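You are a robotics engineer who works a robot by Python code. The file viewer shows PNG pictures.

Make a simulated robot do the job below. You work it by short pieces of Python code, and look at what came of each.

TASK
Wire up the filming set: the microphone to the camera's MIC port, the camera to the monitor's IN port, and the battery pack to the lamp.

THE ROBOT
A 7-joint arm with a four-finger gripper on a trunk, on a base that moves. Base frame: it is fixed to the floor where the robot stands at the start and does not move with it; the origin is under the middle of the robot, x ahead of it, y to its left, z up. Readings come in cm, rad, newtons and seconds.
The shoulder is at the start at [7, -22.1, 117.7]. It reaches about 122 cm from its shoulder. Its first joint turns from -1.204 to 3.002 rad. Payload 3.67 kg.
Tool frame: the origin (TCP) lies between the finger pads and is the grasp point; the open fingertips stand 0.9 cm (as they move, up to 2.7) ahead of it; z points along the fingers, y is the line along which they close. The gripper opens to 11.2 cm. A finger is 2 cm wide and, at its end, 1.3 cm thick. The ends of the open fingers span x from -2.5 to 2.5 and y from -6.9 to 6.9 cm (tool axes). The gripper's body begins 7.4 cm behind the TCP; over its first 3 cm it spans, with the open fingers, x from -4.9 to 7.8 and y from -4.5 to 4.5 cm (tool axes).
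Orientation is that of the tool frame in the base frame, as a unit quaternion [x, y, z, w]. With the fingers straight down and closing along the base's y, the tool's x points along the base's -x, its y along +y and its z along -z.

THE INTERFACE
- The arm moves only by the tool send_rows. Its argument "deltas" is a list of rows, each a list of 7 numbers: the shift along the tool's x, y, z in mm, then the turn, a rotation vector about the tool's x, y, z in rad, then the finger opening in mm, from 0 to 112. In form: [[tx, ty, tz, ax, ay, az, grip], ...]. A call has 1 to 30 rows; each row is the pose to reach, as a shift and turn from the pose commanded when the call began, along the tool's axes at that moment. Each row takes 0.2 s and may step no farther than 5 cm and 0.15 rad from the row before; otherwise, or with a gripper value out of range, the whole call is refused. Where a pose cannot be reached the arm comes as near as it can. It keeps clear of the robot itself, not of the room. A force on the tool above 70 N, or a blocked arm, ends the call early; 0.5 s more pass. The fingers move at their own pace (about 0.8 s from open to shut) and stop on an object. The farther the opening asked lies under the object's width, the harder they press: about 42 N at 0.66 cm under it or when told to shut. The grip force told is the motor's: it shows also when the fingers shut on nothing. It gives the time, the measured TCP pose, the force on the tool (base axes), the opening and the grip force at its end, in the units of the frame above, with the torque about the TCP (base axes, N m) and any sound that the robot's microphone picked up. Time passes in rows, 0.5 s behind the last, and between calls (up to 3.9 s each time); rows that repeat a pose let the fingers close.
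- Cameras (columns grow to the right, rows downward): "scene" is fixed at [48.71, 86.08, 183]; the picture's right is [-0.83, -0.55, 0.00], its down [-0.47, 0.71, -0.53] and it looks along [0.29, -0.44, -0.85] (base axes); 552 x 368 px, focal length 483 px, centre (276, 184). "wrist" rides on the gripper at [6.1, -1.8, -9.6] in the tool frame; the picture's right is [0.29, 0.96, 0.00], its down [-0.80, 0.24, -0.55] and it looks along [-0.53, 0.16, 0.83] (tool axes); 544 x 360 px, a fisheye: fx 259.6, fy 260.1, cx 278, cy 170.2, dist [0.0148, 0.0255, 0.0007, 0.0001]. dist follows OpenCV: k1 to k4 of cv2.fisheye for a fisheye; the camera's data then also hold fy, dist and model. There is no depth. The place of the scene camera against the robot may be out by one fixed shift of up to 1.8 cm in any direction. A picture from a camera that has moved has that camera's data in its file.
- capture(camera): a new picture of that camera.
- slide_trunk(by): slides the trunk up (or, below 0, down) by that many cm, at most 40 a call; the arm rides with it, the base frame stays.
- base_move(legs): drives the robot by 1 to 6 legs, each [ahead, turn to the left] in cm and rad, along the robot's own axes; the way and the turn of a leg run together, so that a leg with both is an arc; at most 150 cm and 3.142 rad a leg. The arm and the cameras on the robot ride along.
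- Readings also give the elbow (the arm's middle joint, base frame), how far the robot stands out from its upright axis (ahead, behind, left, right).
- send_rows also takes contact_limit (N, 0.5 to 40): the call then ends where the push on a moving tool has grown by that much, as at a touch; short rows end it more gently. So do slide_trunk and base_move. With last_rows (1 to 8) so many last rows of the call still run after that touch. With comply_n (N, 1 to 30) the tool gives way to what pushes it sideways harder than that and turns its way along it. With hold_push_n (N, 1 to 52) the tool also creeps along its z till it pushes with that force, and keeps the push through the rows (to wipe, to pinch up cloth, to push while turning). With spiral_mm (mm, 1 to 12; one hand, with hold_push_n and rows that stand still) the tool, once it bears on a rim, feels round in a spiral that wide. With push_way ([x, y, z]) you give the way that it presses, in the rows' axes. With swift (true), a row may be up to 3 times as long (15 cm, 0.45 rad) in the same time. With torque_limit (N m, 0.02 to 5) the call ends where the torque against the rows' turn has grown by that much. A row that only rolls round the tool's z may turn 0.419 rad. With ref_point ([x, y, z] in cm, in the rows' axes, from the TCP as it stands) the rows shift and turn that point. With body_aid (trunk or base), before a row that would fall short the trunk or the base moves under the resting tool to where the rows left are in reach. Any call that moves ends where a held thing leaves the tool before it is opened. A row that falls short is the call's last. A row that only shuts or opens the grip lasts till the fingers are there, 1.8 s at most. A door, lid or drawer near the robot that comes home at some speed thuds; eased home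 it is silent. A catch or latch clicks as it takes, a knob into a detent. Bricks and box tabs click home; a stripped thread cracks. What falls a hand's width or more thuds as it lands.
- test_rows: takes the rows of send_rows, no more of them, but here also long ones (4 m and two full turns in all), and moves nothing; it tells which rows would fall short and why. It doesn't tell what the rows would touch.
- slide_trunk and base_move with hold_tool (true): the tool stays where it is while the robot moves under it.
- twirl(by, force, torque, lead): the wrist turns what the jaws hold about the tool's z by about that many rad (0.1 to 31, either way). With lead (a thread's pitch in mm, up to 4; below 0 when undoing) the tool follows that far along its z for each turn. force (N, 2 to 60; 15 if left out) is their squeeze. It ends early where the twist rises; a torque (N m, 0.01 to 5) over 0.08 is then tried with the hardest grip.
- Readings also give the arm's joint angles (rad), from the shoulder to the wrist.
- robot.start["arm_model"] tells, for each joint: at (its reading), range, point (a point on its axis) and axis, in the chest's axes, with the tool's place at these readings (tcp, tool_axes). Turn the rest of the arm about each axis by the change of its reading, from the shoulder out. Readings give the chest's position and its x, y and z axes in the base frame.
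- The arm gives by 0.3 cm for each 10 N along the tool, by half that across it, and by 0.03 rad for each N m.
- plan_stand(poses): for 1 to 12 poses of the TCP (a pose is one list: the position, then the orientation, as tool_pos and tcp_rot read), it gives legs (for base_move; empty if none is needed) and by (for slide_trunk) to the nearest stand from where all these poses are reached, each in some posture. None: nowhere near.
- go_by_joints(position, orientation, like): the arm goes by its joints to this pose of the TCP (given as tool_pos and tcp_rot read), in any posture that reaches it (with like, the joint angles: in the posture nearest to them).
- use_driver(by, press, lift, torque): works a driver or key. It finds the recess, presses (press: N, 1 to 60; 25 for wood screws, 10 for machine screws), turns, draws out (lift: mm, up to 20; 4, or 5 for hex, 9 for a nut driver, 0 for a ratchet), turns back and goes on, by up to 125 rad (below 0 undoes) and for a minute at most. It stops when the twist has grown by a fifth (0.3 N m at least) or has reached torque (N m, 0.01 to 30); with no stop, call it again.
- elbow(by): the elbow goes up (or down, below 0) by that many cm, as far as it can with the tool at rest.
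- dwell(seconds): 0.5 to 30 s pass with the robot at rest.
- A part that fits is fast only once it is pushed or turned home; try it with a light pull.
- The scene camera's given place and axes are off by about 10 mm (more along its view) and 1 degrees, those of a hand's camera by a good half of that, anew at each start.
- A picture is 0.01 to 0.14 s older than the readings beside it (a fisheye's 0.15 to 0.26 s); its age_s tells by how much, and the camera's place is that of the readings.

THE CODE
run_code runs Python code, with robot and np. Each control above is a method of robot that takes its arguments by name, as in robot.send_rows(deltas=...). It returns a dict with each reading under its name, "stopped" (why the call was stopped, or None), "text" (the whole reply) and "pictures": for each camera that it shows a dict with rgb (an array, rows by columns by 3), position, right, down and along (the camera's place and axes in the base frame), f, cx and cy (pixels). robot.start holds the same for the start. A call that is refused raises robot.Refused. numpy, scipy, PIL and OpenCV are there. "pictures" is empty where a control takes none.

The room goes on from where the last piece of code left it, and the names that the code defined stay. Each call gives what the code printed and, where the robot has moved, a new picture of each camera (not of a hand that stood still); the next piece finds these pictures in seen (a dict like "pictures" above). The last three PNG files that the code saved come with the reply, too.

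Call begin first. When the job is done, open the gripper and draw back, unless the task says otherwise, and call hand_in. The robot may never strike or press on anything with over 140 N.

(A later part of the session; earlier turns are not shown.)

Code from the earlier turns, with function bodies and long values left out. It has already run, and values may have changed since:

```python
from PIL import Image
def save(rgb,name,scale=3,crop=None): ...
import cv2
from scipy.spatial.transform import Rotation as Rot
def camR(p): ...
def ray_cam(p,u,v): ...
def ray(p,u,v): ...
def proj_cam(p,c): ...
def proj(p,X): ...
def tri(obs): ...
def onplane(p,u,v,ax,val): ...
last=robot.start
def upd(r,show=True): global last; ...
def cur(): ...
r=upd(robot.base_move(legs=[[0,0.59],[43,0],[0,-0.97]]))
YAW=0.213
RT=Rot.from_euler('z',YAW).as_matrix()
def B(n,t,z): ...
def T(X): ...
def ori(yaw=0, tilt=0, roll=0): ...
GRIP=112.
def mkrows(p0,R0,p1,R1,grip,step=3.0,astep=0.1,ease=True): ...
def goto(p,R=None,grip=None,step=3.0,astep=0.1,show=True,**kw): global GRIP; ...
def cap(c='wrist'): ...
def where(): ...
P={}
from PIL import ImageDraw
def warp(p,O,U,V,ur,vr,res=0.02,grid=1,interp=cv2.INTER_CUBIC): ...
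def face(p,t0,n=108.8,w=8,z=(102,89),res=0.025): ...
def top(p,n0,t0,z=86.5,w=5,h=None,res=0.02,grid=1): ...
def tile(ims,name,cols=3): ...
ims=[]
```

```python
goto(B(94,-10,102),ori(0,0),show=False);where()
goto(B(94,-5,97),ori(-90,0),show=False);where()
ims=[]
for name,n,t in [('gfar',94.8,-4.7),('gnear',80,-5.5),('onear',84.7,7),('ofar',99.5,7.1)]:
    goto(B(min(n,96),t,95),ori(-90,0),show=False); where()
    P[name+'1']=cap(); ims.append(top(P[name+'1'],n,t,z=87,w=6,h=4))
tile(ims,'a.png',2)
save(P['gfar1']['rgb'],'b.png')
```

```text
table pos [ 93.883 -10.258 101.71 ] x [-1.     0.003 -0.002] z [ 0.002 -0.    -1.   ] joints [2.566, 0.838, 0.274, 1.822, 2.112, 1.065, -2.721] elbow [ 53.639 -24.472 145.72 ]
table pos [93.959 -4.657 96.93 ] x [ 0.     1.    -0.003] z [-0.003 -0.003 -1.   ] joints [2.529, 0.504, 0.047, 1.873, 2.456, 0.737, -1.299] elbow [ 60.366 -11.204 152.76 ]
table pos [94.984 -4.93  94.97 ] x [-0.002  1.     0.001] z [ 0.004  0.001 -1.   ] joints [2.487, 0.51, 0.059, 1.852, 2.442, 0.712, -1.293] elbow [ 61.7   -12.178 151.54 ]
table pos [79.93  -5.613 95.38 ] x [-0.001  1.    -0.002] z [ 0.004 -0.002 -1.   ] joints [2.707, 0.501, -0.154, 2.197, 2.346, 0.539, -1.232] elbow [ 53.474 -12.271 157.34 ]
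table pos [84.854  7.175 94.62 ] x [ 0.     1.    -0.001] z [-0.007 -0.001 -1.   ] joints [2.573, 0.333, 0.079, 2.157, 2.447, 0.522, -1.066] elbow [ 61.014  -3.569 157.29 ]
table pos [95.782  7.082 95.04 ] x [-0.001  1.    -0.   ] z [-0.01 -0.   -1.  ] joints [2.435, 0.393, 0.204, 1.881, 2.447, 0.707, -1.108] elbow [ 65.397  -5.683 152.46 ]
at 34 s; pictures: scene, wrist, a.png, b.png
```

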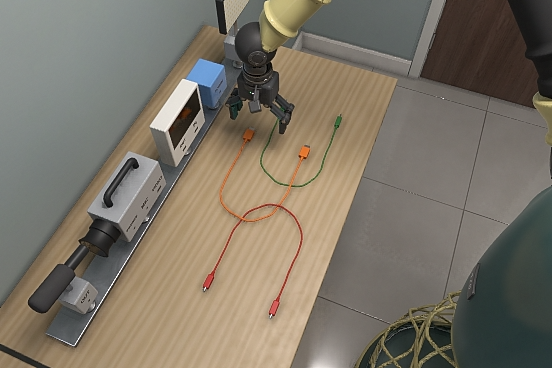

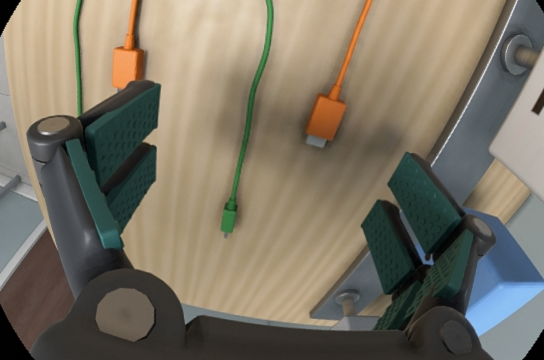

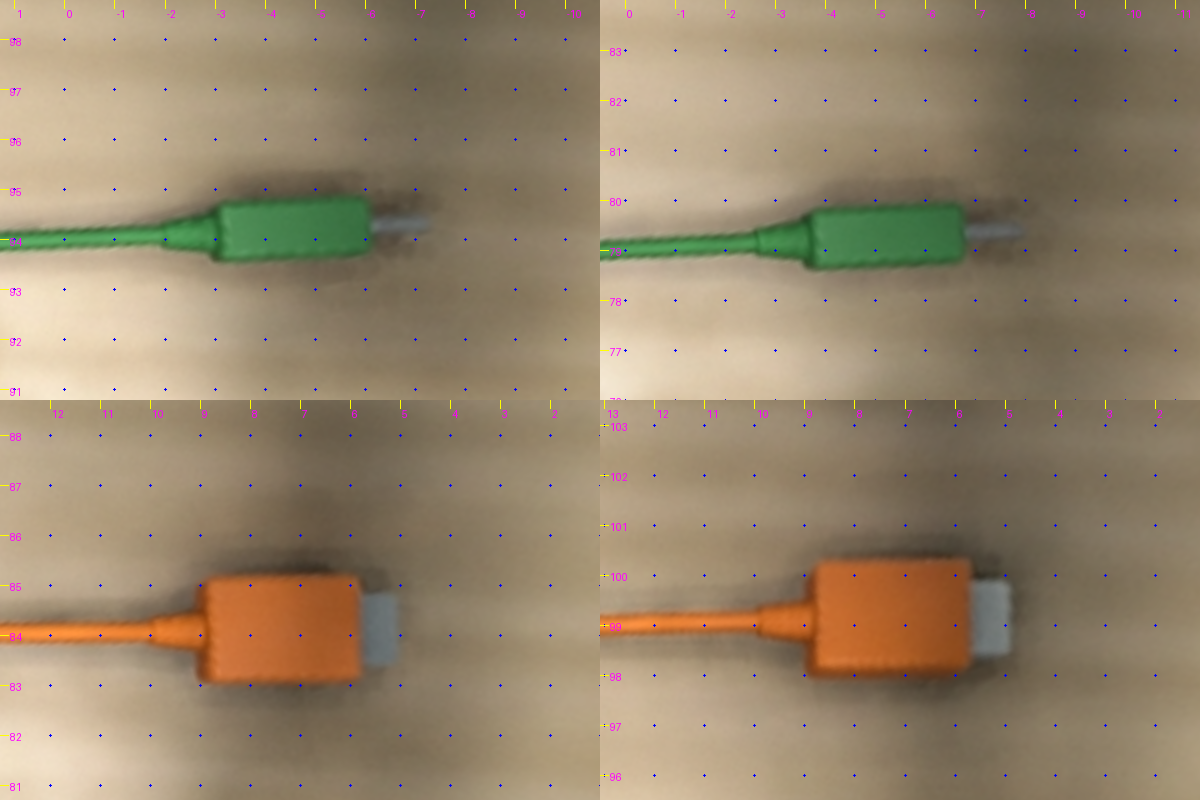

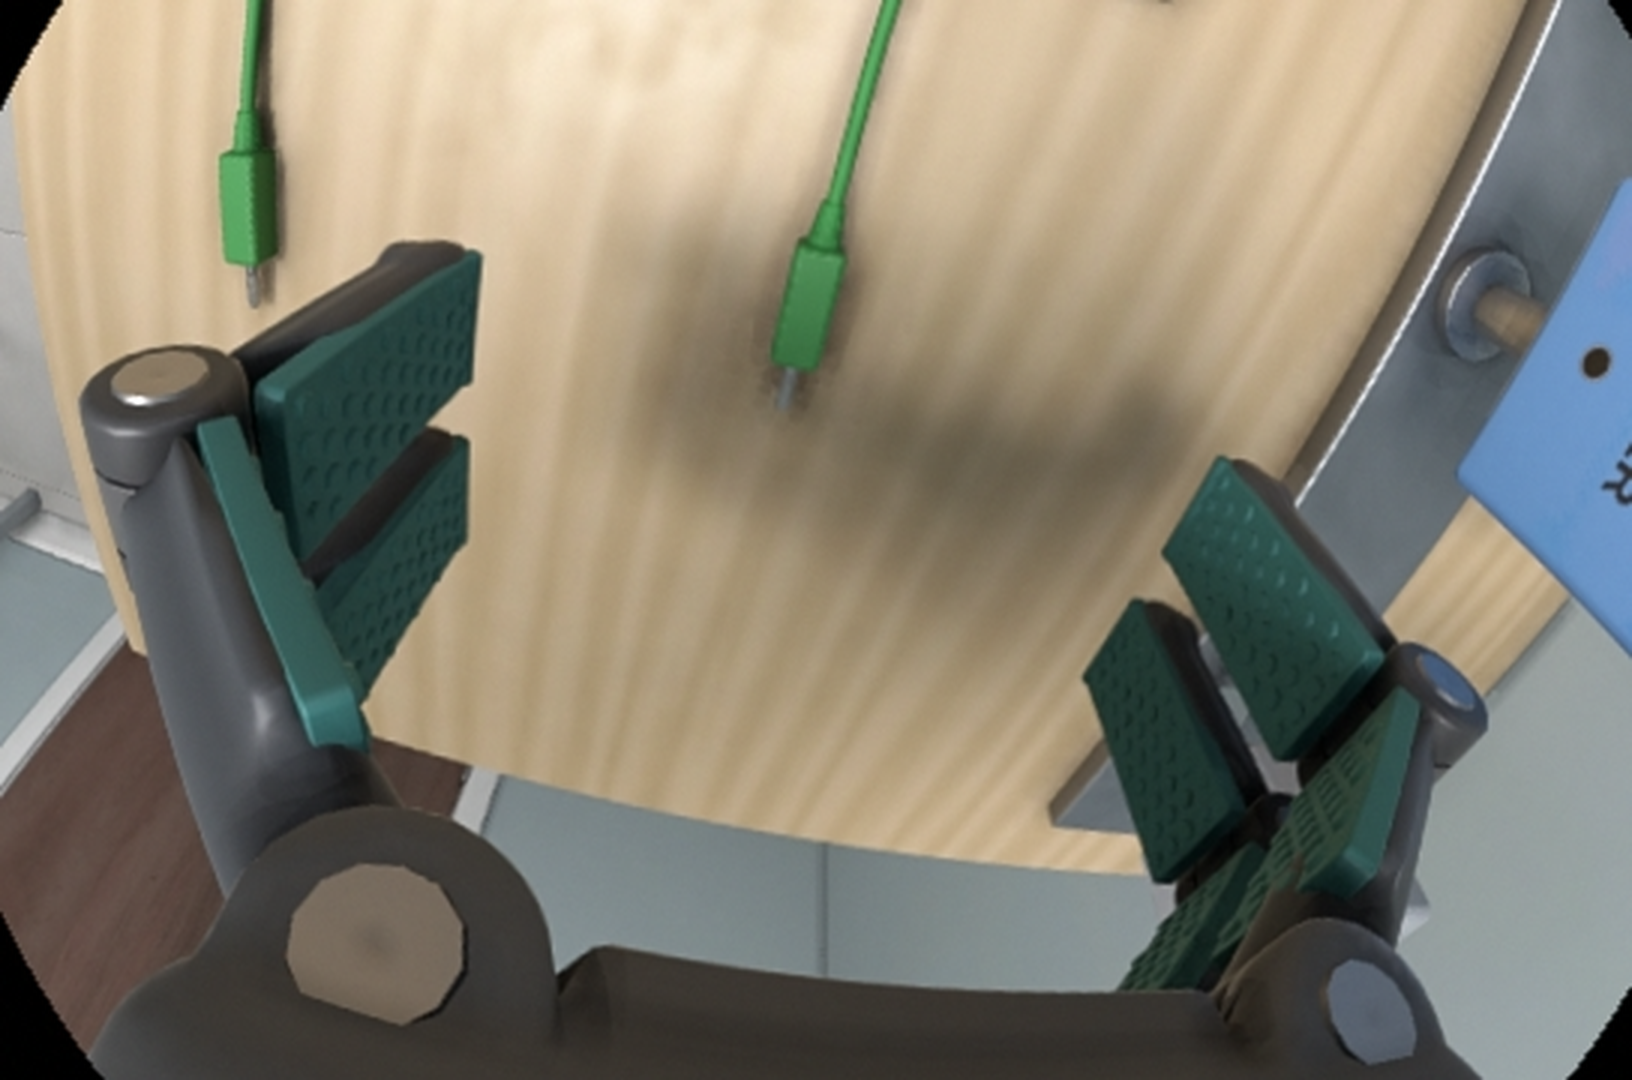

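```python
goto(B(88,30,103),ori(0,0),show=False);where()
goto(B(85,46,100),ori(80,0),show=False);where()
ims=[]
for name,n,t in [('rfar',92.2,45),('rnear',77.3,45.6)]:
    goto(B(n,t,95),ori(90,0),show=False); where()
    P[name+'1']=cap(); ims.append(top(P[name+'1'],n,t,z=87,w=6,h=4))
tile(ims,'a.png',2)
goto(B(88,30,103),ori(0,0),grip=12,show=False);where()
goto(B(88,30,103),ori(0,0),grip=12);where()
P['shut']=cap();save(P['shut']['rgb'],'b.png')
sc=cap('scene');save(sc['rgb'],'c.png')
```

```text
table pos [ 88.049  30.036 102.87 ] x [-1.     0.003 -0.014] z [ 0.014  0.    -1.   ] joints [2.414, 0.363, 0.696, 2.03, 2.201, 0.902, -2.059] elbow [ 66.346  -3.044 153.1  ]
table pos [ 85.034  45.943 100.12 ] x [-0.175 -0.985 -0.001] z [-0.004  0.002 -1.   ] joints [1.876, 0.342, 1.335, 1.934, 1.803, 1.349, -3.011] elbow [ 79.385  -0.656 131.78 ]
table pos [85.912 46.029 99.38 ] x [-0.15  -0.989 -0.003] z [-0.002  0.003 -1.   ] joints [1.573, 0.363, 1.658, 1.916, 1.606, 1.651, -3.014] elbow [ 81.235  -1.895 117.56 ]
table pos [77.182 45.544 95.12 ] x [-0.003 -1.     0.001] z [-0.002 -0.001 -1.   ] joints [1.527, 0.374, 1.618, 2.11, 1.553, 1.62, -2.981] elbow [ 81.09  -2.14 115.17]
table pos [ 88.065  29.777 103.18 ] x [-1.    -0.001  0.002] z [-0.002  0.    -1.   ] joints [1.632, 0.667, 1.677, 2.019, 1.677, 1.679, -1.789] elbow [ 74.299 -15.66  119.42 ]
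t 49.3 pos [79.61, 48.08, 103.07] rot [-0.108, 0.994, -0.001, 0.0] F [0.2, -0.7, 0.7] T [-0.01, 0.02, -0.02] w 1.19 gf 0.1 stopped None
table pos [ 87.975  30.164 103.07 ] x [-1.    -0.003  0.   ] z [-0.    -0.002 -1.   ] joints [1.63, 0.663, 1.676, 2.019, 1.676, 1.677, -1.785] elbow [ 74.209 -15.743 119.64 ]
at 49 s; pictures: scene, wrist, a.png, b.png, c.png
```

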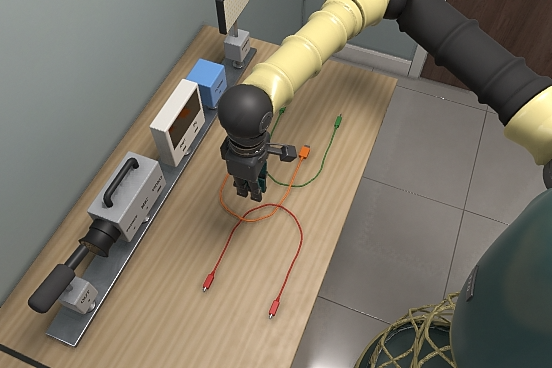

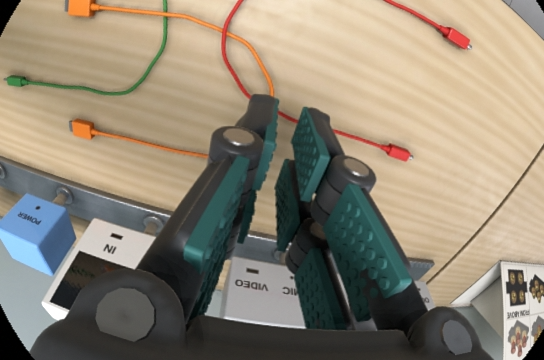

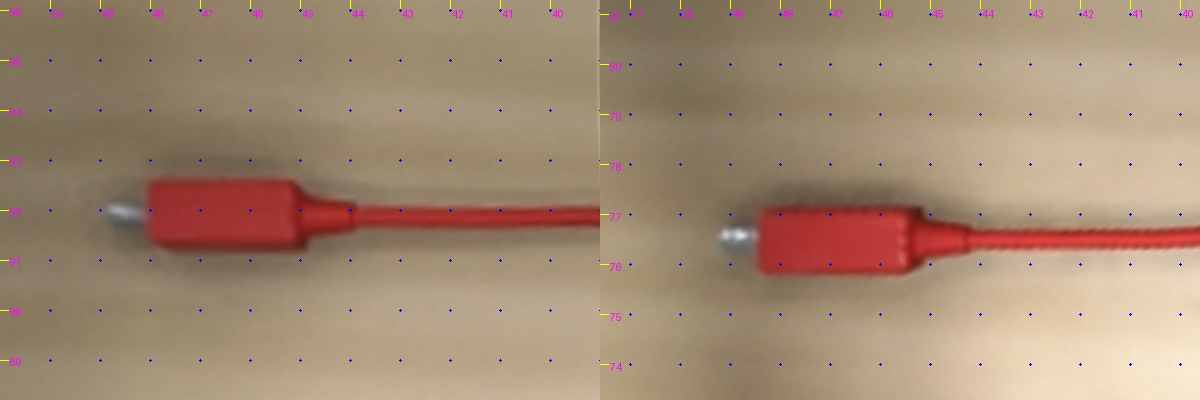

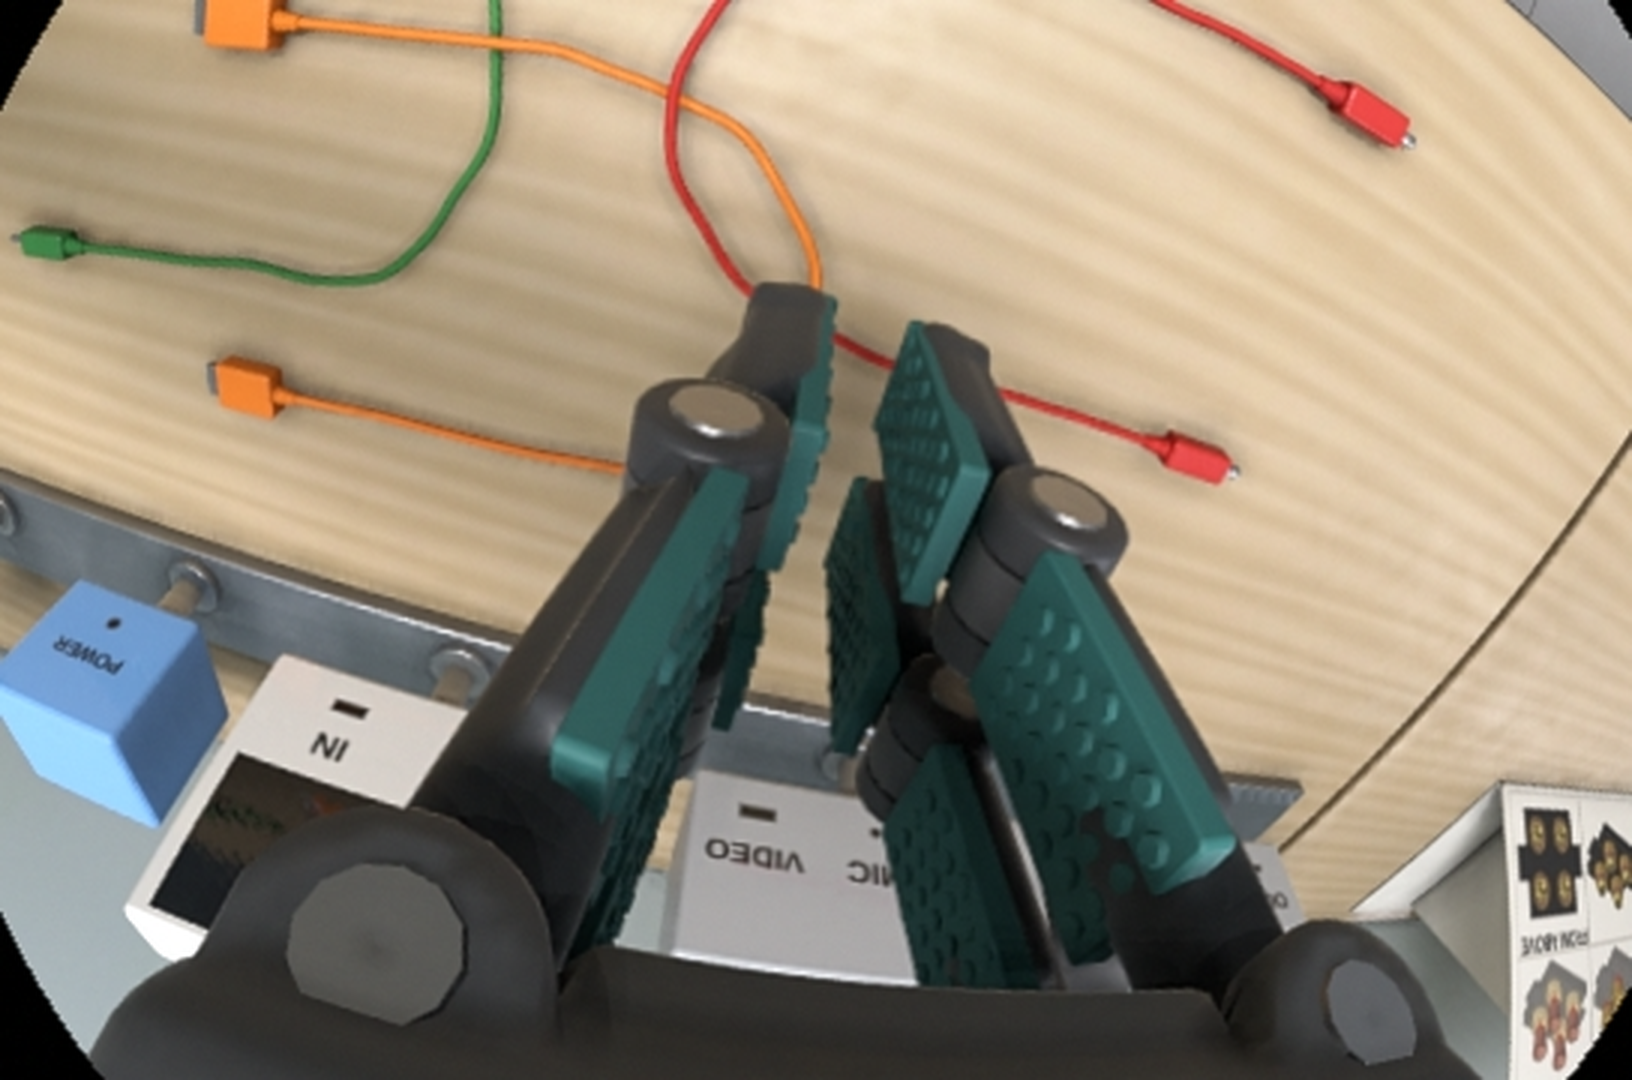

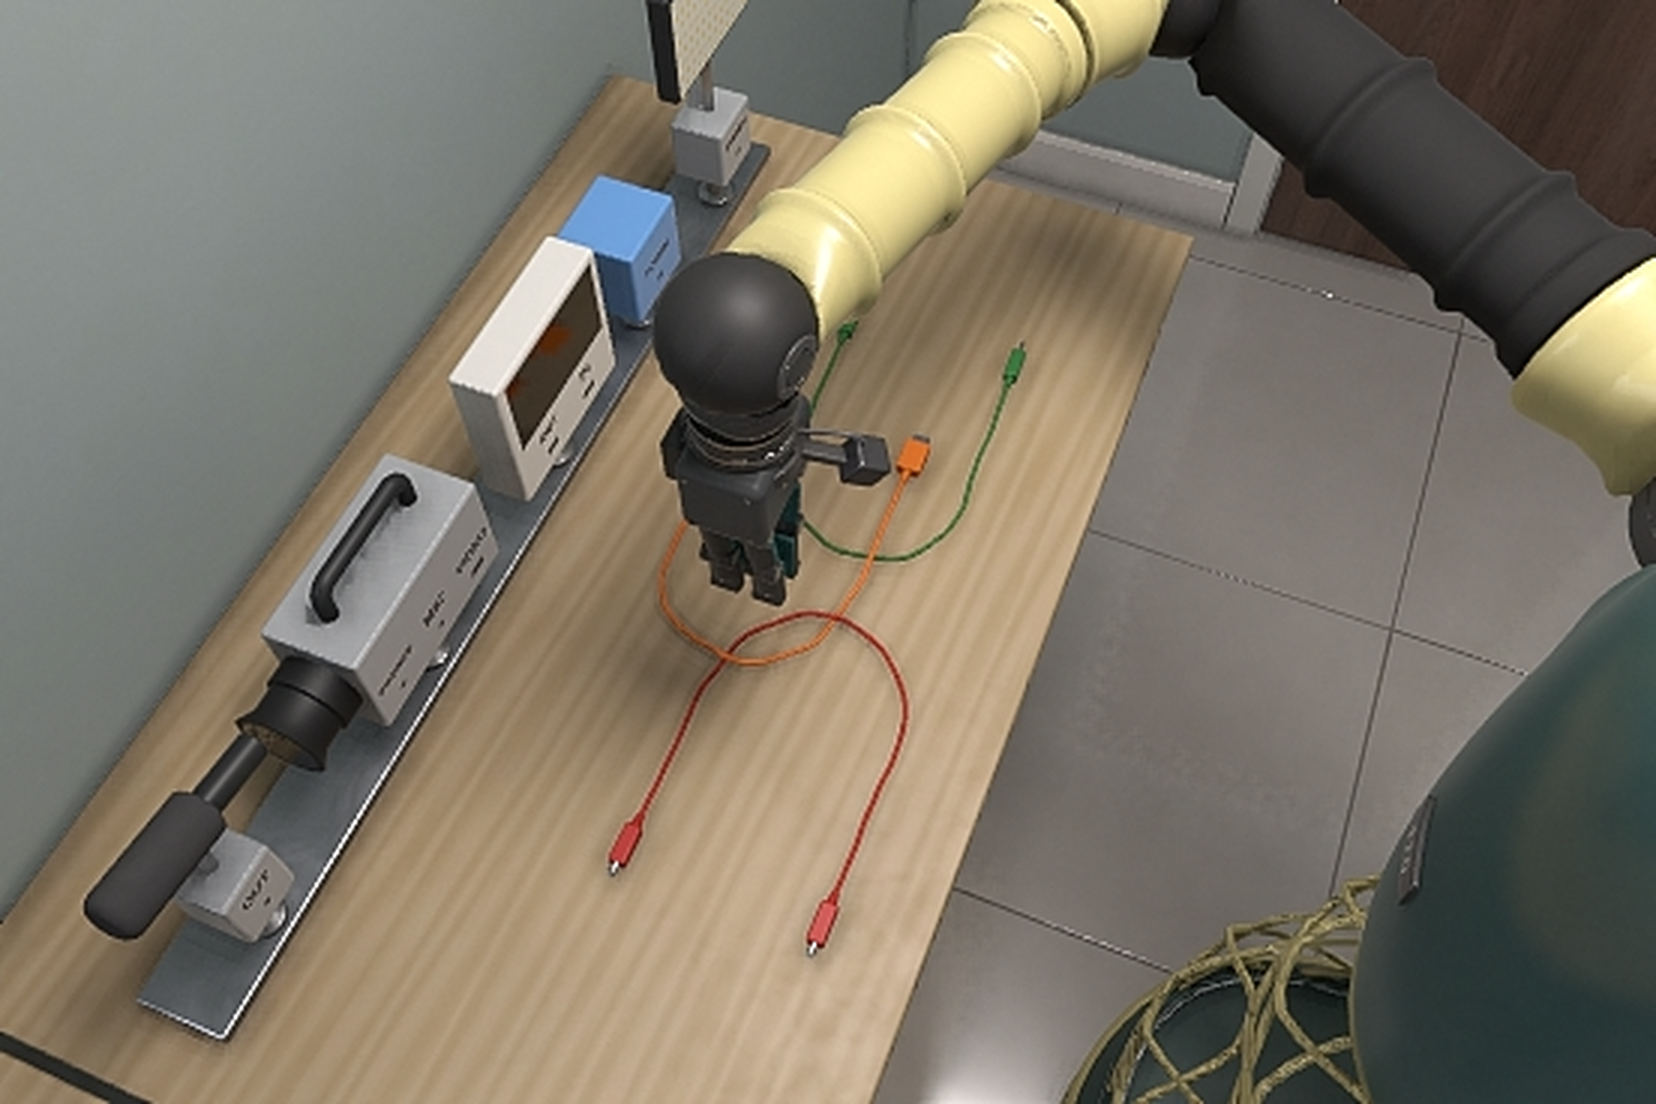

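```python
W=P['shut']
Rc=W['tR'].T@camR(W); pc=W['tR'].T@(W['position']-W['tp']);print(Rc,pc)
def tool_onplane(u,v,y):
    d=Rc@ray_cam(W,u,v);return pc+d*(y-pc[1])/d[1]
for uv in [(912,323),(875,425),(962,462),(903,598),(857,480),(826,565),(836,750)]:
    print(uv,tool_onplane(uv[0]/3-.33,uv[1]/3-.33,0.6))
CAL=[]
views=[(98,36,97,0,10,0),(99,37,95,25,30,0),(99,33,95,-30,30,0),(96,30,100,-10,0,0),(100,36,96,0,30,22),(100,34,96,0,30,-22),(102,36,95,0,45,0),(101,38,97,0,8,0),(97,26,96,-20,20,0),(100,18,96,0,10,0),(99,20,96,25,25,0)]
for n,t,z,yw,ti,ro in views:
    goto(B(n,t,z),ori(yw,ti,ro),grip=112,show=False)
    if last['stopped']: break
    robot.dwell(seconds=0.5); upd(robot.dwell(seconds=0.5),False)
    CAL.append(cap()); where()
tile([Image.fromarray(p['rgb']) for p in CAL],'a.png',3)
```

```text
[[ 0.288 -0.798 -0.53 ]
 [ 0.958  0.239  0.16 ]
 [-0.001 -0.554  0.833]] [ 6.039 -2.05  -9.505]
(912, 323) [1.975 0.6   3.46 ]
(875, 425) [-0.126  0.6    3.431]
(962, 462) [ 2.264  0.6   -1.909]
(903, 598) [ 0.241  0.6   -1.975]
(857, 480) [-1.256  0.6    3.236]
(826, 565) [-3.36   0.6    3.198]
(836, 750) [-2.688  0.6   -2.147]
table pos [98.023 35.706 96.97 ] x [-0.984  0.004 -0.178] z [ 0.178 -0.001 -0.984] joints [1.58, 0.525, 1.6, 1.841, 1.415, 1.557, -1.829] elbow [ 78.002  -9.514 117.42 ]
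table pos [99.023 37.157 95.02 ] x [-0.783 -0.367 -0.502] z [ 0.454  0.215 -0.865] joints [1.553, 0.618, 1.555, 1.991, 1.11, 1.251, -2.136] elbow [ 76.105 -13.882 115.25 ]
table pos [98.93  33.136 95.03 ] x [-0.752  0.433 -0.498] z [ 0.428 -0.254 -0.867] joints [1.576, 0.494, 1.545, 1.923, 1.08, 1.74, -1.23] elbow [ 78.664  -8.061 115.45 ]
table pos [96.054 29.911 99.8  ] x [-0.984  0.178 -0.   ] z [ 0.001  0.004 -1.   ] joints [1.56, 0.606, 1.714, 1.827, 1.599, 1.703, -1.747] elbow [ 75.942 -13.407 115.6  ]
table pos [100.026  36.07   96.03 ] x [-0.863  0.185 -0.47 ] z [ 0.505  0.324 -0.8  ] joints [1.401, 0.677, 1.73, 2.021, 1.025, 1.21, -1.66] elbow [ 73.323 -16.861 109.11 ]
table pos [99.801 33.991 95.93 ] x [-0.865 -0.19  -0.464] z [ 0.502 -0.325 -0.802] joints [1.634, 0.445, 1.449, 1.913, 1.019, 1.749, -1.81] elbow [ 79.88   -5.889 119.12 ]
table pos [102.16   35.957  95.17 ] x [-0.711 -0.002 -0.703] z [ 0.703 -0.002 -0.711] joints [1.559, 0.56, 1.492, 2.018, 0.744, 1.438, -1.607] elbow [ 77.707 -11.302 114.4  ]
table pos [101.083  37.98   96.92 ] x [-0.99  -0.001 -0.142] z [ 0.142  0.011 -0.99 ] joints [1.581, 0.463, 1.628, 1.721, 1.456, 1.576, -1.892] elbow [ 79.453  -6.871 116.01 ]
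table pos [97.133 25.912 96.16 ] x [-0.885  0.315 -0.342] z [ 0.32 -0.12 -0.94] joints [1.627, 0.682, 1.539, 1.995, 1.265, 1.592, -1.494] elbow [ 73.891 -16.738 117.45 ]
table pos [99.535 18.098 95.95 ] x [-0.985  0.012 -0.174] z [ 0.174 -0.002 -0.985] joints [1.632, 0.819, 1.546, 1.892, 1.459, 1.492, -2.058] elbow [ 69.377 -22.382 117.64 ]
table pos [99.051 20.024 95.9  ] x [-0.819 -0.388 -0.423] z [ 0.382  0.18  -0.906] joints [1.607, 0.908, 1.543, 2.025, 1.307, 1.225, -2.423] elbow [ 65.915 -25.521 116.11 ]
at 82 s; pictures: scene, wrist, a.png
```

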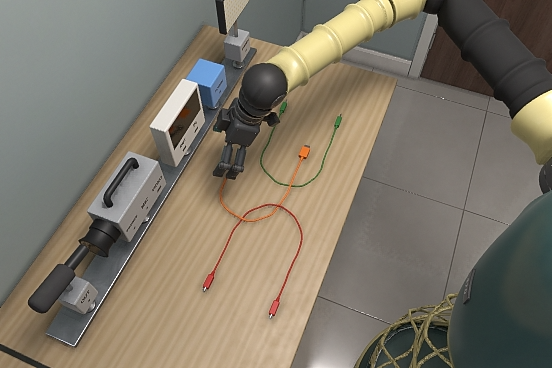

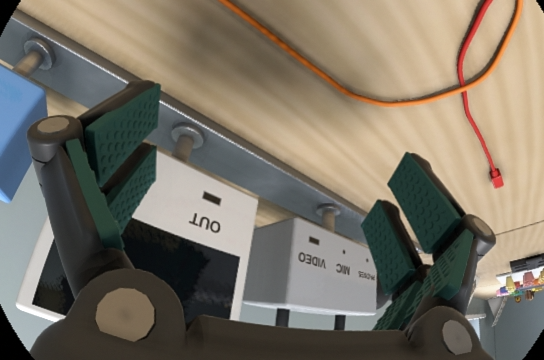

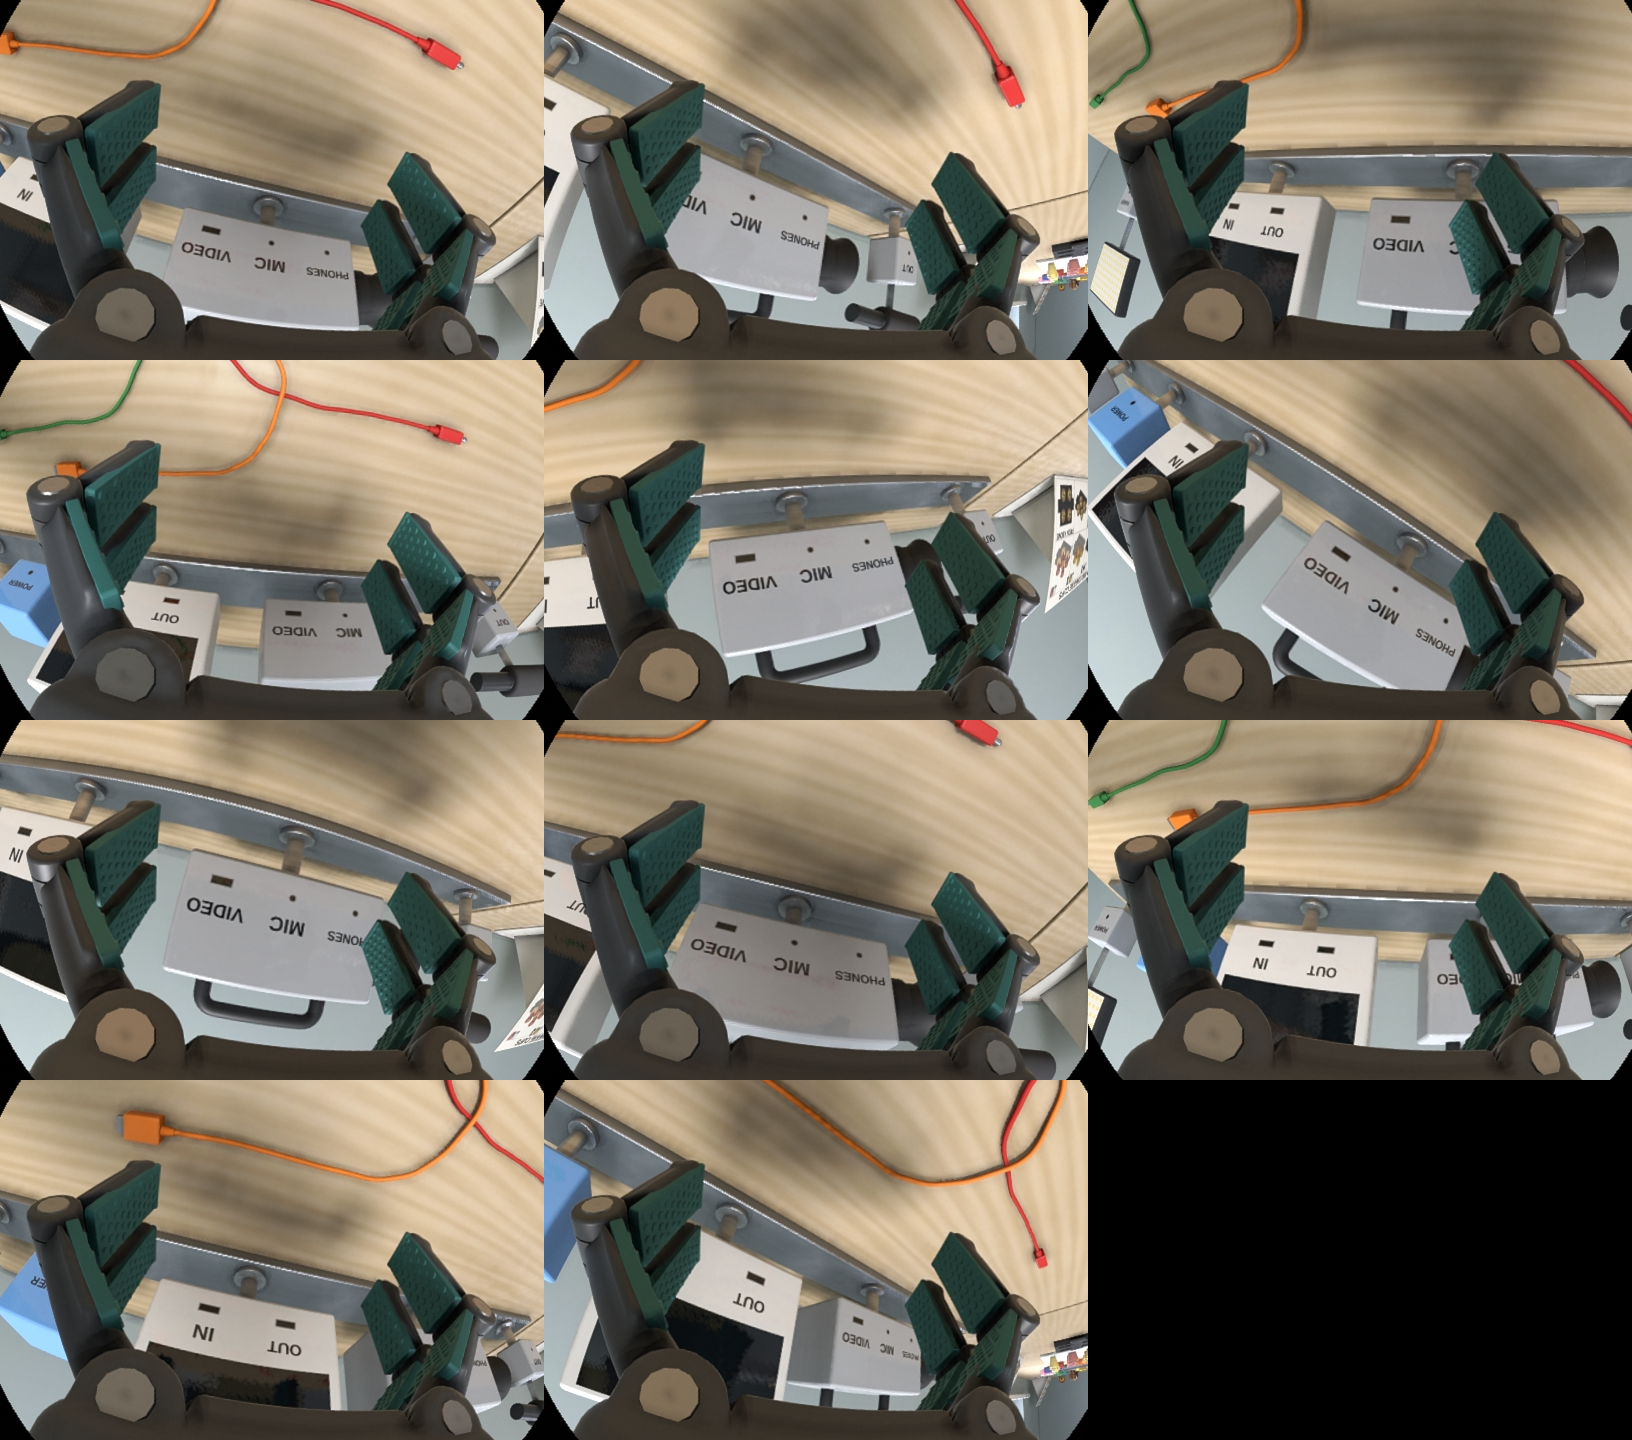

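```python
ALL=CAL+[P[k] for k in ['mic1','mic2','cam2','mon2','bat2','lamp2']]
A=np.array([[*(p['tR'].T@(p['position']-p['tp'])),*Rot.from_matrix(Rc.T@p['tR'].T@camR(p)).as_rotvec()] for p in ALL])
print(A.mean(0),A.std(0)); print(A[:5])
PORT={'mic':(108.8,60.2,94.1),'phones':(108.8,43.3,94),'MIC':(108.8,38.1,94),'VIDEO':(108.8,33,94),'OUT':(108.8,21.05,94),'IN':(108.8,15.1,94),'bat':(108.8,2.15,93.85),'lamp':(108.8,-13.65,93.95)}
from scipy import ndimage as ndi
def blob(p,X,big,rad=7,dbg=False):
    uv=proj(p,X); g=np.asarray(p['rgb']).astype(float)
    g=(g/255)**1.0; g=g.max(2)
    u0,v0=int(round(uv[0])),int(round(uv[1])); h=24
    if u0<12 or v0<h or u0>531 or v0>359-h: return None
    g=np.pad(g,h,mode='edge'); sub=g[v0:v0+2*h+1,u0:u0+2*h+1]
    bg=np.percentile(sub[h-10:h+11,h-10:h+11],70)
    if bg<0.4: return None
    lab,nl=ndi.label(sub<bg*0.62)
    best=None
    for i in range(1,nl+1):
        m=lab==i; ys,xs=np.nonzero(m)
        d=np.hypot(xs.mean()-h,ys.mean()-h)
        if xs.min()<3 or ys.min()<3 or xs.max()>2*h-3 or ys.max()>2*h-3: continue
        if d<rad and (best is None or d<best[0]): best=(d,m)
    if best is None: return None
    m=ndi.binary_dilation(best[1],iterations=2); ring=ndi.binary_dilation(m,iterations=1)&~m
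    bg=np.median(sub[ring])
    if sub[ring].min()<bg*0.8: return None
    lo=np.percentile(sub[best[1]],60)
    w=np.clip((bg*0.97-sub)/(bg*0.97-lo),0,1)*m; ys,xs=np.mgrid[:2*h+1,:2*h+1]
    return np.array([(w*xs).sum()/w.sum()-h+u0,(w*ys).sum()/w.sum()-h+v0]),w.sum()
OBS=[]
for i,p in enumerate(ALL):
    for k,X in PORT.items():
        if np.linalg.norm(B(*X)-p['position'])>38: continue
        b=blob(p,B(*X),k in('VIDEO','OUT','IN'))
        if b is not None:
            OBS.append((i,k,b[0])); print(i,k,b[0],b[0]-proj(p,B(*X)),round(b[1],1))
```

```text
[ 6.066 -1.842 -9.634  0.    -0.001  0.   ] [0.097 0.067 0.061 0.001 0.001 0.001]
[[ 6.187 -1.813 -9.696 -0.    -0.002  0.002]
 [ 5.994 -1.898 -9.587  0.001 -0.002 -0.002]
 [ 6.114 -1.839 -9.628  0.001  0.001  0.   ]
 [ 6.005 -1.778 -9.698  0.001 -0.    -0.   ]
 [ 6.117 -1.828 -9.564 -0.001 -0.     0.002]]
0 phones [326.498 252.291] [-0.994  1.877] 17.8
0 MIC [270.965 242.559] [-0.28   2.048] 22.1
0 VIDEO [210.854 229.685] [-0.825  2.019] 106.9
1 mic [364.65  252.668] [-3.836 -2.039] 6.6
1 phones [260.462 217.244] [-3.048 -0.392] 20.6
1 MIC [207.967 197.04 ] [-2.417  0.105] 27.0
2 VIDEO [312.19  219.105] [1.591 0.275] 129.2
2 OUT [188.839 210.399] [1.957 0.43 ] 79.2
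3 MIC [344.623 254.905] [-1.483  2.981] 14.8
3 VIDEO [292.853 252.908] [-1.804  2.886] 74.7
3 OUT [171.164 240.244] [1.636 2.829] 75.0
3 bat [ 30.15  212.023] [0.319 2.837] 15.2
4 mic [438.278 163.03 ] [-4.463 -1.094] 8.3
4 phones [322.543 181.142] [-3.091 -0.378] 19.3
4 MIC [265.856 189.323] [-2.46  -0.241] 25.5
4 VIDEO [200.874 197.947] [-3.036  0.021] 143.4
5 phones [357.386 260.473] [ 0.587 -0.146] 20.5
5 MIC [307.03  228.916] [1.251 0.464] 26.7
5 VIDEO [252.646 193.44 ] [0.618 0.352] 129.3
5 IN [103.3   87.54] [0.571 1.101] 68.6
6 phones [354.9  193.15] [-0.779 -1.223] 26.3
6 MIC [292.207 177.94 ] [-0.035 -0.815] 31.3
6 VIDEO [221.535 160.639] [-0.919 -0.7  ] 175.8
6 IN [ 24.32  111.045] [-0.603  0.277] 91.2
7 phones [314.795 234.809] [-1.533  3.926] 22.7
7 MIC [250.007 222.213] [-0.435  4.366] 26.2
7 VIDEO [181.775 206.34 ] [-0.769  4.29 ] 129.1
8 OUT [237.447 229.532] [ 1.801 -0.214] 104.5
8 IN [177.945 223.103] [ 1.07  -0.123] 82.8
9 OUT [284.97  243.938] [0.295 1.67 ] 128.1
9 IN [208.824 228.165] [0.435 1.848] 141.8
10 phones [366.792 259.852] [-2.176 -0.437] 6.4
10 MIC [343.515 251.496] [-2.2   -0.308] 8.8
10 VIDEO [313.614 240.326] [-2.81  -0.358] 57.2
10 OUT [211.316 197.996] [-0.822  1.024] 131.2
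11 mic [267.085 199.04 ] [-2.114  0.64 ] 16.6
12 mic [261.82  193.913] [-0.273  0.446] 27.9
13 phones [314.421 205.475] [-0.205 -0.734] 23.1
13 MIC [252.998 192.317] [ 0.376 -0.153] 28.2
13 VIDEO [188.77  177.545] [-0.369  0.246] 139.6
14 OUT [299.782 199.936] [-0.105  0.267] 141.4
14 IN [225.448 182.208] [-0.361  0.449] 160.2
15 bat [252.577 186.189] [ 0.072 -0.649] 60.8
16 lamp [250.81  193.564] [-0.302 -0.045] 60.0
at 82 s; pictures: none, as the robot has not moved
```

```python
from scipy.optimize import least_squares
pc0=A[:,:3].mean(0); Rc0=Rc@Rot.from_rotvec(A[:,3:].mean(0)).as_matrix()
keys=list(PORT)
def pose(p,mode):
    if mode==0: return np.array(p['position']),camR(p)
    return p['tp']+p['tR']@pc0,p['tR']@Rc0
def fit(mode,fitf=False):
    def res(x):
        dR=Rot.from_rotvec(x[3:6]).as_matrix(); out=[]
        for i,k,uv in OBS:
            p=ALL[i];o,R=pose(p,mode);o=o+R@x[:3];R=R@dR
            X=B(*x[9+3*keys.index(k):12+3*keys.index(k)])
            q=dict(p); 
            if fitf: q['f']=p['f']*(1+x[6]);q['fy']=p['fy']*(1+x[6]);q['cx']=p['cx']+x[7];q['cy']=p['cy']+x[8]
            out+=list(proj_cam(q,(X-o)@R)-uv)
        out+=list(x[:3]/0.6*0.5)+list(x[3:6]/0.01*0.5)+list(x[6:9]*[10,.1,.1])
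        out+=[(x[9+3*j]-108.8)*0.1 for j in range(len(keys))]
        return np.array(out)
    x0=np.r_[np.zeros(9),np.array([PORT[k] for k in keys]).ravel()]
    so=least_squares(res,x0,loss='soft_l1',f_scale=0.7)
    e=so.fun[:2*len(OBS)]
    print('mode',mode,'rms',e.std(),'corr',so.x[:9]); 
    cov=np.linalg.inv(so.jac.T@so.jac)*e.var(); print('sd',np.sqrt(np.diag(cov))[:15])
    for j,k in enumerate(keys): print(k,so.x[9+3*j:12+3*j])
    return so
s0=fit(0);s1=fit(1);s2=fit(0,True)
print(np.c_[[o[0] for o in OBS],s0.fun[:2*len(OBS)].reshape(-1,2)])
```

```text
mode 0 rms 0.42641088085402135 corr [ 0.082 -0.371  0.361 -0.005 -0.001  0.006 -0.    -0.    -0.   ]
sd [0.065 0.066 0.042 0.003 0.002 0.001 0.043 4.264 4.264 0.082 0.061 0.052 0.072 0.055 0.045]
mic [109.574  60.249  93.602]
phones [109.38   43.429  93.531]
MIC [109.337  38.195  93.53 ]
VIDEO [109.266  32.974  93.543]
OUT [109.067  21.154  93.591]
IN [108.994  15.152  93.571]
bat [108.924   2.178  93.469]
lamp [108.8   -13.649  93.627]
mode 1 rms 0.596457528337503 corr [ 0.153 -0.538  0.341 -0.004 -0.003  0.009  0.     0.    -0.   ]
sd [0.09  0.095 0.067 0.004 0.003 0.002 0.06  5.965 5.965 0.12  0.079 0.07  0.11  0.078 0.07 ]
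mic [109.444  60.159  93.441]
phones [109.151  43.322  93.435]
MIC [109.115  38.131  93.419]
VIDEO [109.036  32.946  93.436]
OUT [108.842  21.132  93.415]
IN [108.932  15.114  93.355]
bat [108.554   2.069  93.423]
lamp [108.8   -13.702  93.431]
mode 0 rms 0.4027113537448195 corr [ 0.132 -0.461  0.028  0.003 -0.001  0.006  0.013  0.34  -3.227]
sd [0.075 0.075 0.162 0.005 0.006 0.001 0.006 1.835 1.452 0.094 0.059 0.053 0.069 0.056 0.046]
mic [109.685  60.268  93.573]
phones [109.441  43.474  93.501]
MIC [109.372  38.211  93.503]
VIDEO [109.274  32.97   93.527]
OUT [109.074  21.162  93.583]
IN [109.017  15.154  93.573]
bat [109.074   2.197  93.412]
lamp [108.8   -13.644  93.61 ]
[[ 0.    -0.349  0.148]
 [ 0.    -0.31   0.353]
 [ 0.    -0.049  0.486]
 [ 1.    -0.077  0.494]
 [ 1.     0.547  0.214]
 [ 1.     0.327  0.274]
 [ 2.    -0.51  -0.089]
 [ 2.     0.045  0.204]
 [ 3.     0.514 -0.392]
 [ 3.     0.529 -0.283]
 [ 3.    -0.266 -0.123]
 [ 3.     0.224 -0.22 ]
 [ 4.     0.122  0.821]
 [ 4.     0.247  0.463]
 [ 4.     0.032  0.509]
 [ 4.     0.135  0.648]
 [ 5.    -0.166  0.54 ]
 [ 5.    -0.05   0.677]
 [ 5.     0.144  0.811]
 [ 5.    -0.12   0.282]
 [ 6.     0.101 -0.245]
 [ 6.    -0.023 -0.241]
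 [ 6.     0.086 -0.094]
 [ 6.    -0.241  0.179]
 [ 7.    -0.104 -0.514]
 [ 7.    -0.194 -0.439]
 [ 7.    -0.125 -0.325]
 [ 8.    -0.106  1.168]
 [ 8.     0.008  0.829]
 [ 9.    -0.163  0.07 ]
 [ 9.    -0.257 -0.219]
 [10.    -0.339 -0.526]
 [10.    -0.398 -0.515]
 [10.    -0.235 -0.419]
 [10.    -0.027 -0.086]
 [11.     1.246 -0.074]
 [12.    -0.374 -0.915]
 [13.    -0.053 -0.176]
 [13.    -0.025 -0.329]
 [13.    -0.049 -0.467]
 [14.     0.904 -0.841]
 [14.     0.612 -1.101]
 [15.    -0.108  0.163]
 [16.    -0.    -0.   ]]
at 82 s; pictures: none, as the robot has not moved
```

```python
CORR=s0.x[:6].copy()
PW={k:B(*s0.x[9+3*j:12+3*j]) for j,k in enumerate(keys)}
YAW=0.213-0.0115; RT=Rot.from_euler('z',YAW).as_matrix()
for k in PW: print(k,T(PW[k]))
def fix(p):
    if p.get('fixed'): return p
    q=dict(p); R=camR(p); o=np.array(p['position'],float)
    q['tR']=R@Rc0.T; q['tp']=o-q['tR']@pc0
    q['position']=o+R@CORR[:3]; R=R@Rot.from_rotvec(CORR[3:]).as_matrix()
    q['right'],q['down'],q['along']=R.T; q['fixed']=True
    return q
def cap(c='wrist'):
    r=robot.capture(camera=c); p=r['pictures'][c]
    return fix(p) if c=='wrist' else p
for k in P: P[k]=fix(P[k])
ALL=[fix(p) for p in ALL]
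pc=pc0+Rc0@CORR[:3]; Rc=Rc0@Rot.from_rotvec(CORR[3:]).as_matrix(); print('cam in tool',pc)
for uv in [(912,323),(875,425),(962,462),(903,598),(857,480),(826,565),(836,750)]:
    print(uv,tool_onplane(uv[0]/3-.33,uv[1]/3-.33,0.6))
def rel(rows,show=True,**kw):
    r=upd(robot.send_rows(deltas=[[float(x) for x in q] for q in rows],**kw),show); return r
def mv(d,n=None,show=True,grip=None,hold=0,**kw):
    # shift by d (table axes, cm) from the commanded pose
    global GRIP
    if grip is not None: GRIP=float(grip)
    R=cur()[1]; v=R.T@B(*d)*10
    n=n or int(max(1,np.ceil(np.linalg.norm(v)/20)))
    rows=[[*(v*i/n),0,0,0,GRIP] for i in range(1,n+1)]; rows+=[rows[-1]]*hold
    return rel(rows,show,**kw)
goto(B(98,20,100),ori(0,0),grip=12,show=False)
goto(B(98,38,92),ori(0,0),show=False);where()
p=cap();print(T(p['tp']))
r=mv((0,0,-4.5),n=30,contact_limit=3);print(r['text']);where()
p=cap();print(T(p['tp']));save(p['rgb'],'a.png')
```

```text
mic [108.874  61.505  93.602]
phones [108.874  44.684  93.531]
MIC [108.891  39.45   93.53 ]
VIDEO [108.879  34.228  93.543]
OUT [108.817  22.407  93.591]
IN [108.813  16.404  93.571]
bat [108.892   3.43   93.469]
lamp [108.95  -12.397  93.627]
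cam in tool [ 6.194 -1.795 -9.128]
(912, 323) [2.48 0.6  2.48]
(875, 425) [0.567 0.6   2.503]
(962, 462) [ 2.74   0.6   -2.293]
(903, 598) [ 0.888  0.6   -2.328]
(857, 480) [-0.47   0.6    2.356]
(826, 565) [-2.416  0.6    2.371]
(836, 750) [-1.826  0.6   -2.448]
table pos [97.734 37.958 91.64 ] x [-1.    -0.005  0.   ] z [-0.    -0.004 -1.   ] joints [1.59, 0.473, 1.527, 1.719, 1.585, 1.538, -1.897] elbow [ 79.061  -6.239 115.79 ]
[97.841 38.001 91.581]
t 91.0 pos [88.4, 56.7, 88.63] rot [-0.104, 0.995, 0.0, 0.0] F [-1.1, -0.3, 1.3] T [-0.01, 0.01, 0.04] w 1.17 gf 0.4 stopped stopped in row 23: the force on the tool changed by as much as was asked; the commanded pose now lies on the row's line, as far along as the tool got
time_s: 91.0
tool_pos: [88.4, 56.7, 88.63]
tcp_rot: [-0.104, 0.995, 0.0, 0.0]
wrist_force: [-1.1, -0.3, 1.3]
torque: [-0.01, 0.01, 0.04]
width: 1.17
grip_force: 0.4
joint angles: [1.564, 0.475, 1.503, 1.716, 1.555, 1.503, -1.901]
elbow: [78.76, 9.67, 114.5]
joints allow a turn about the tool's z of: [4.887, -1.047]
trunk travel left (down, up): [-59.6, 24.4]
robot x, y, heading: [16.18, 40.12, 0.201]
stands out: [79.2, 28.0, 30.0, 50.4]
chest position: [16.48, 40.18, 114.81]
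chest axes: [[0.9787, 0.2053, -0.0001], [-0.2053, 0.9787, 0.0003], [0.0002, -0.0002, 1.0]]
stopped in row 23: the force on the tool changed by as much as was asked; the commanded pose now lies on the row's line, as far along as the tool got
table pos [97.959 37.861 88.63 ] x [-1.    -0.007  0.   ] z [ 0.  0. -1.] joints [1.564, 0.475, 1.503, 1.716, 1.555, 1.503, -1.901] elbow [ 79.102  -6.289 114.5  ]
[98.001 37.892 88.665]
at 91 s; pictures: scene, wrist, a.png
```

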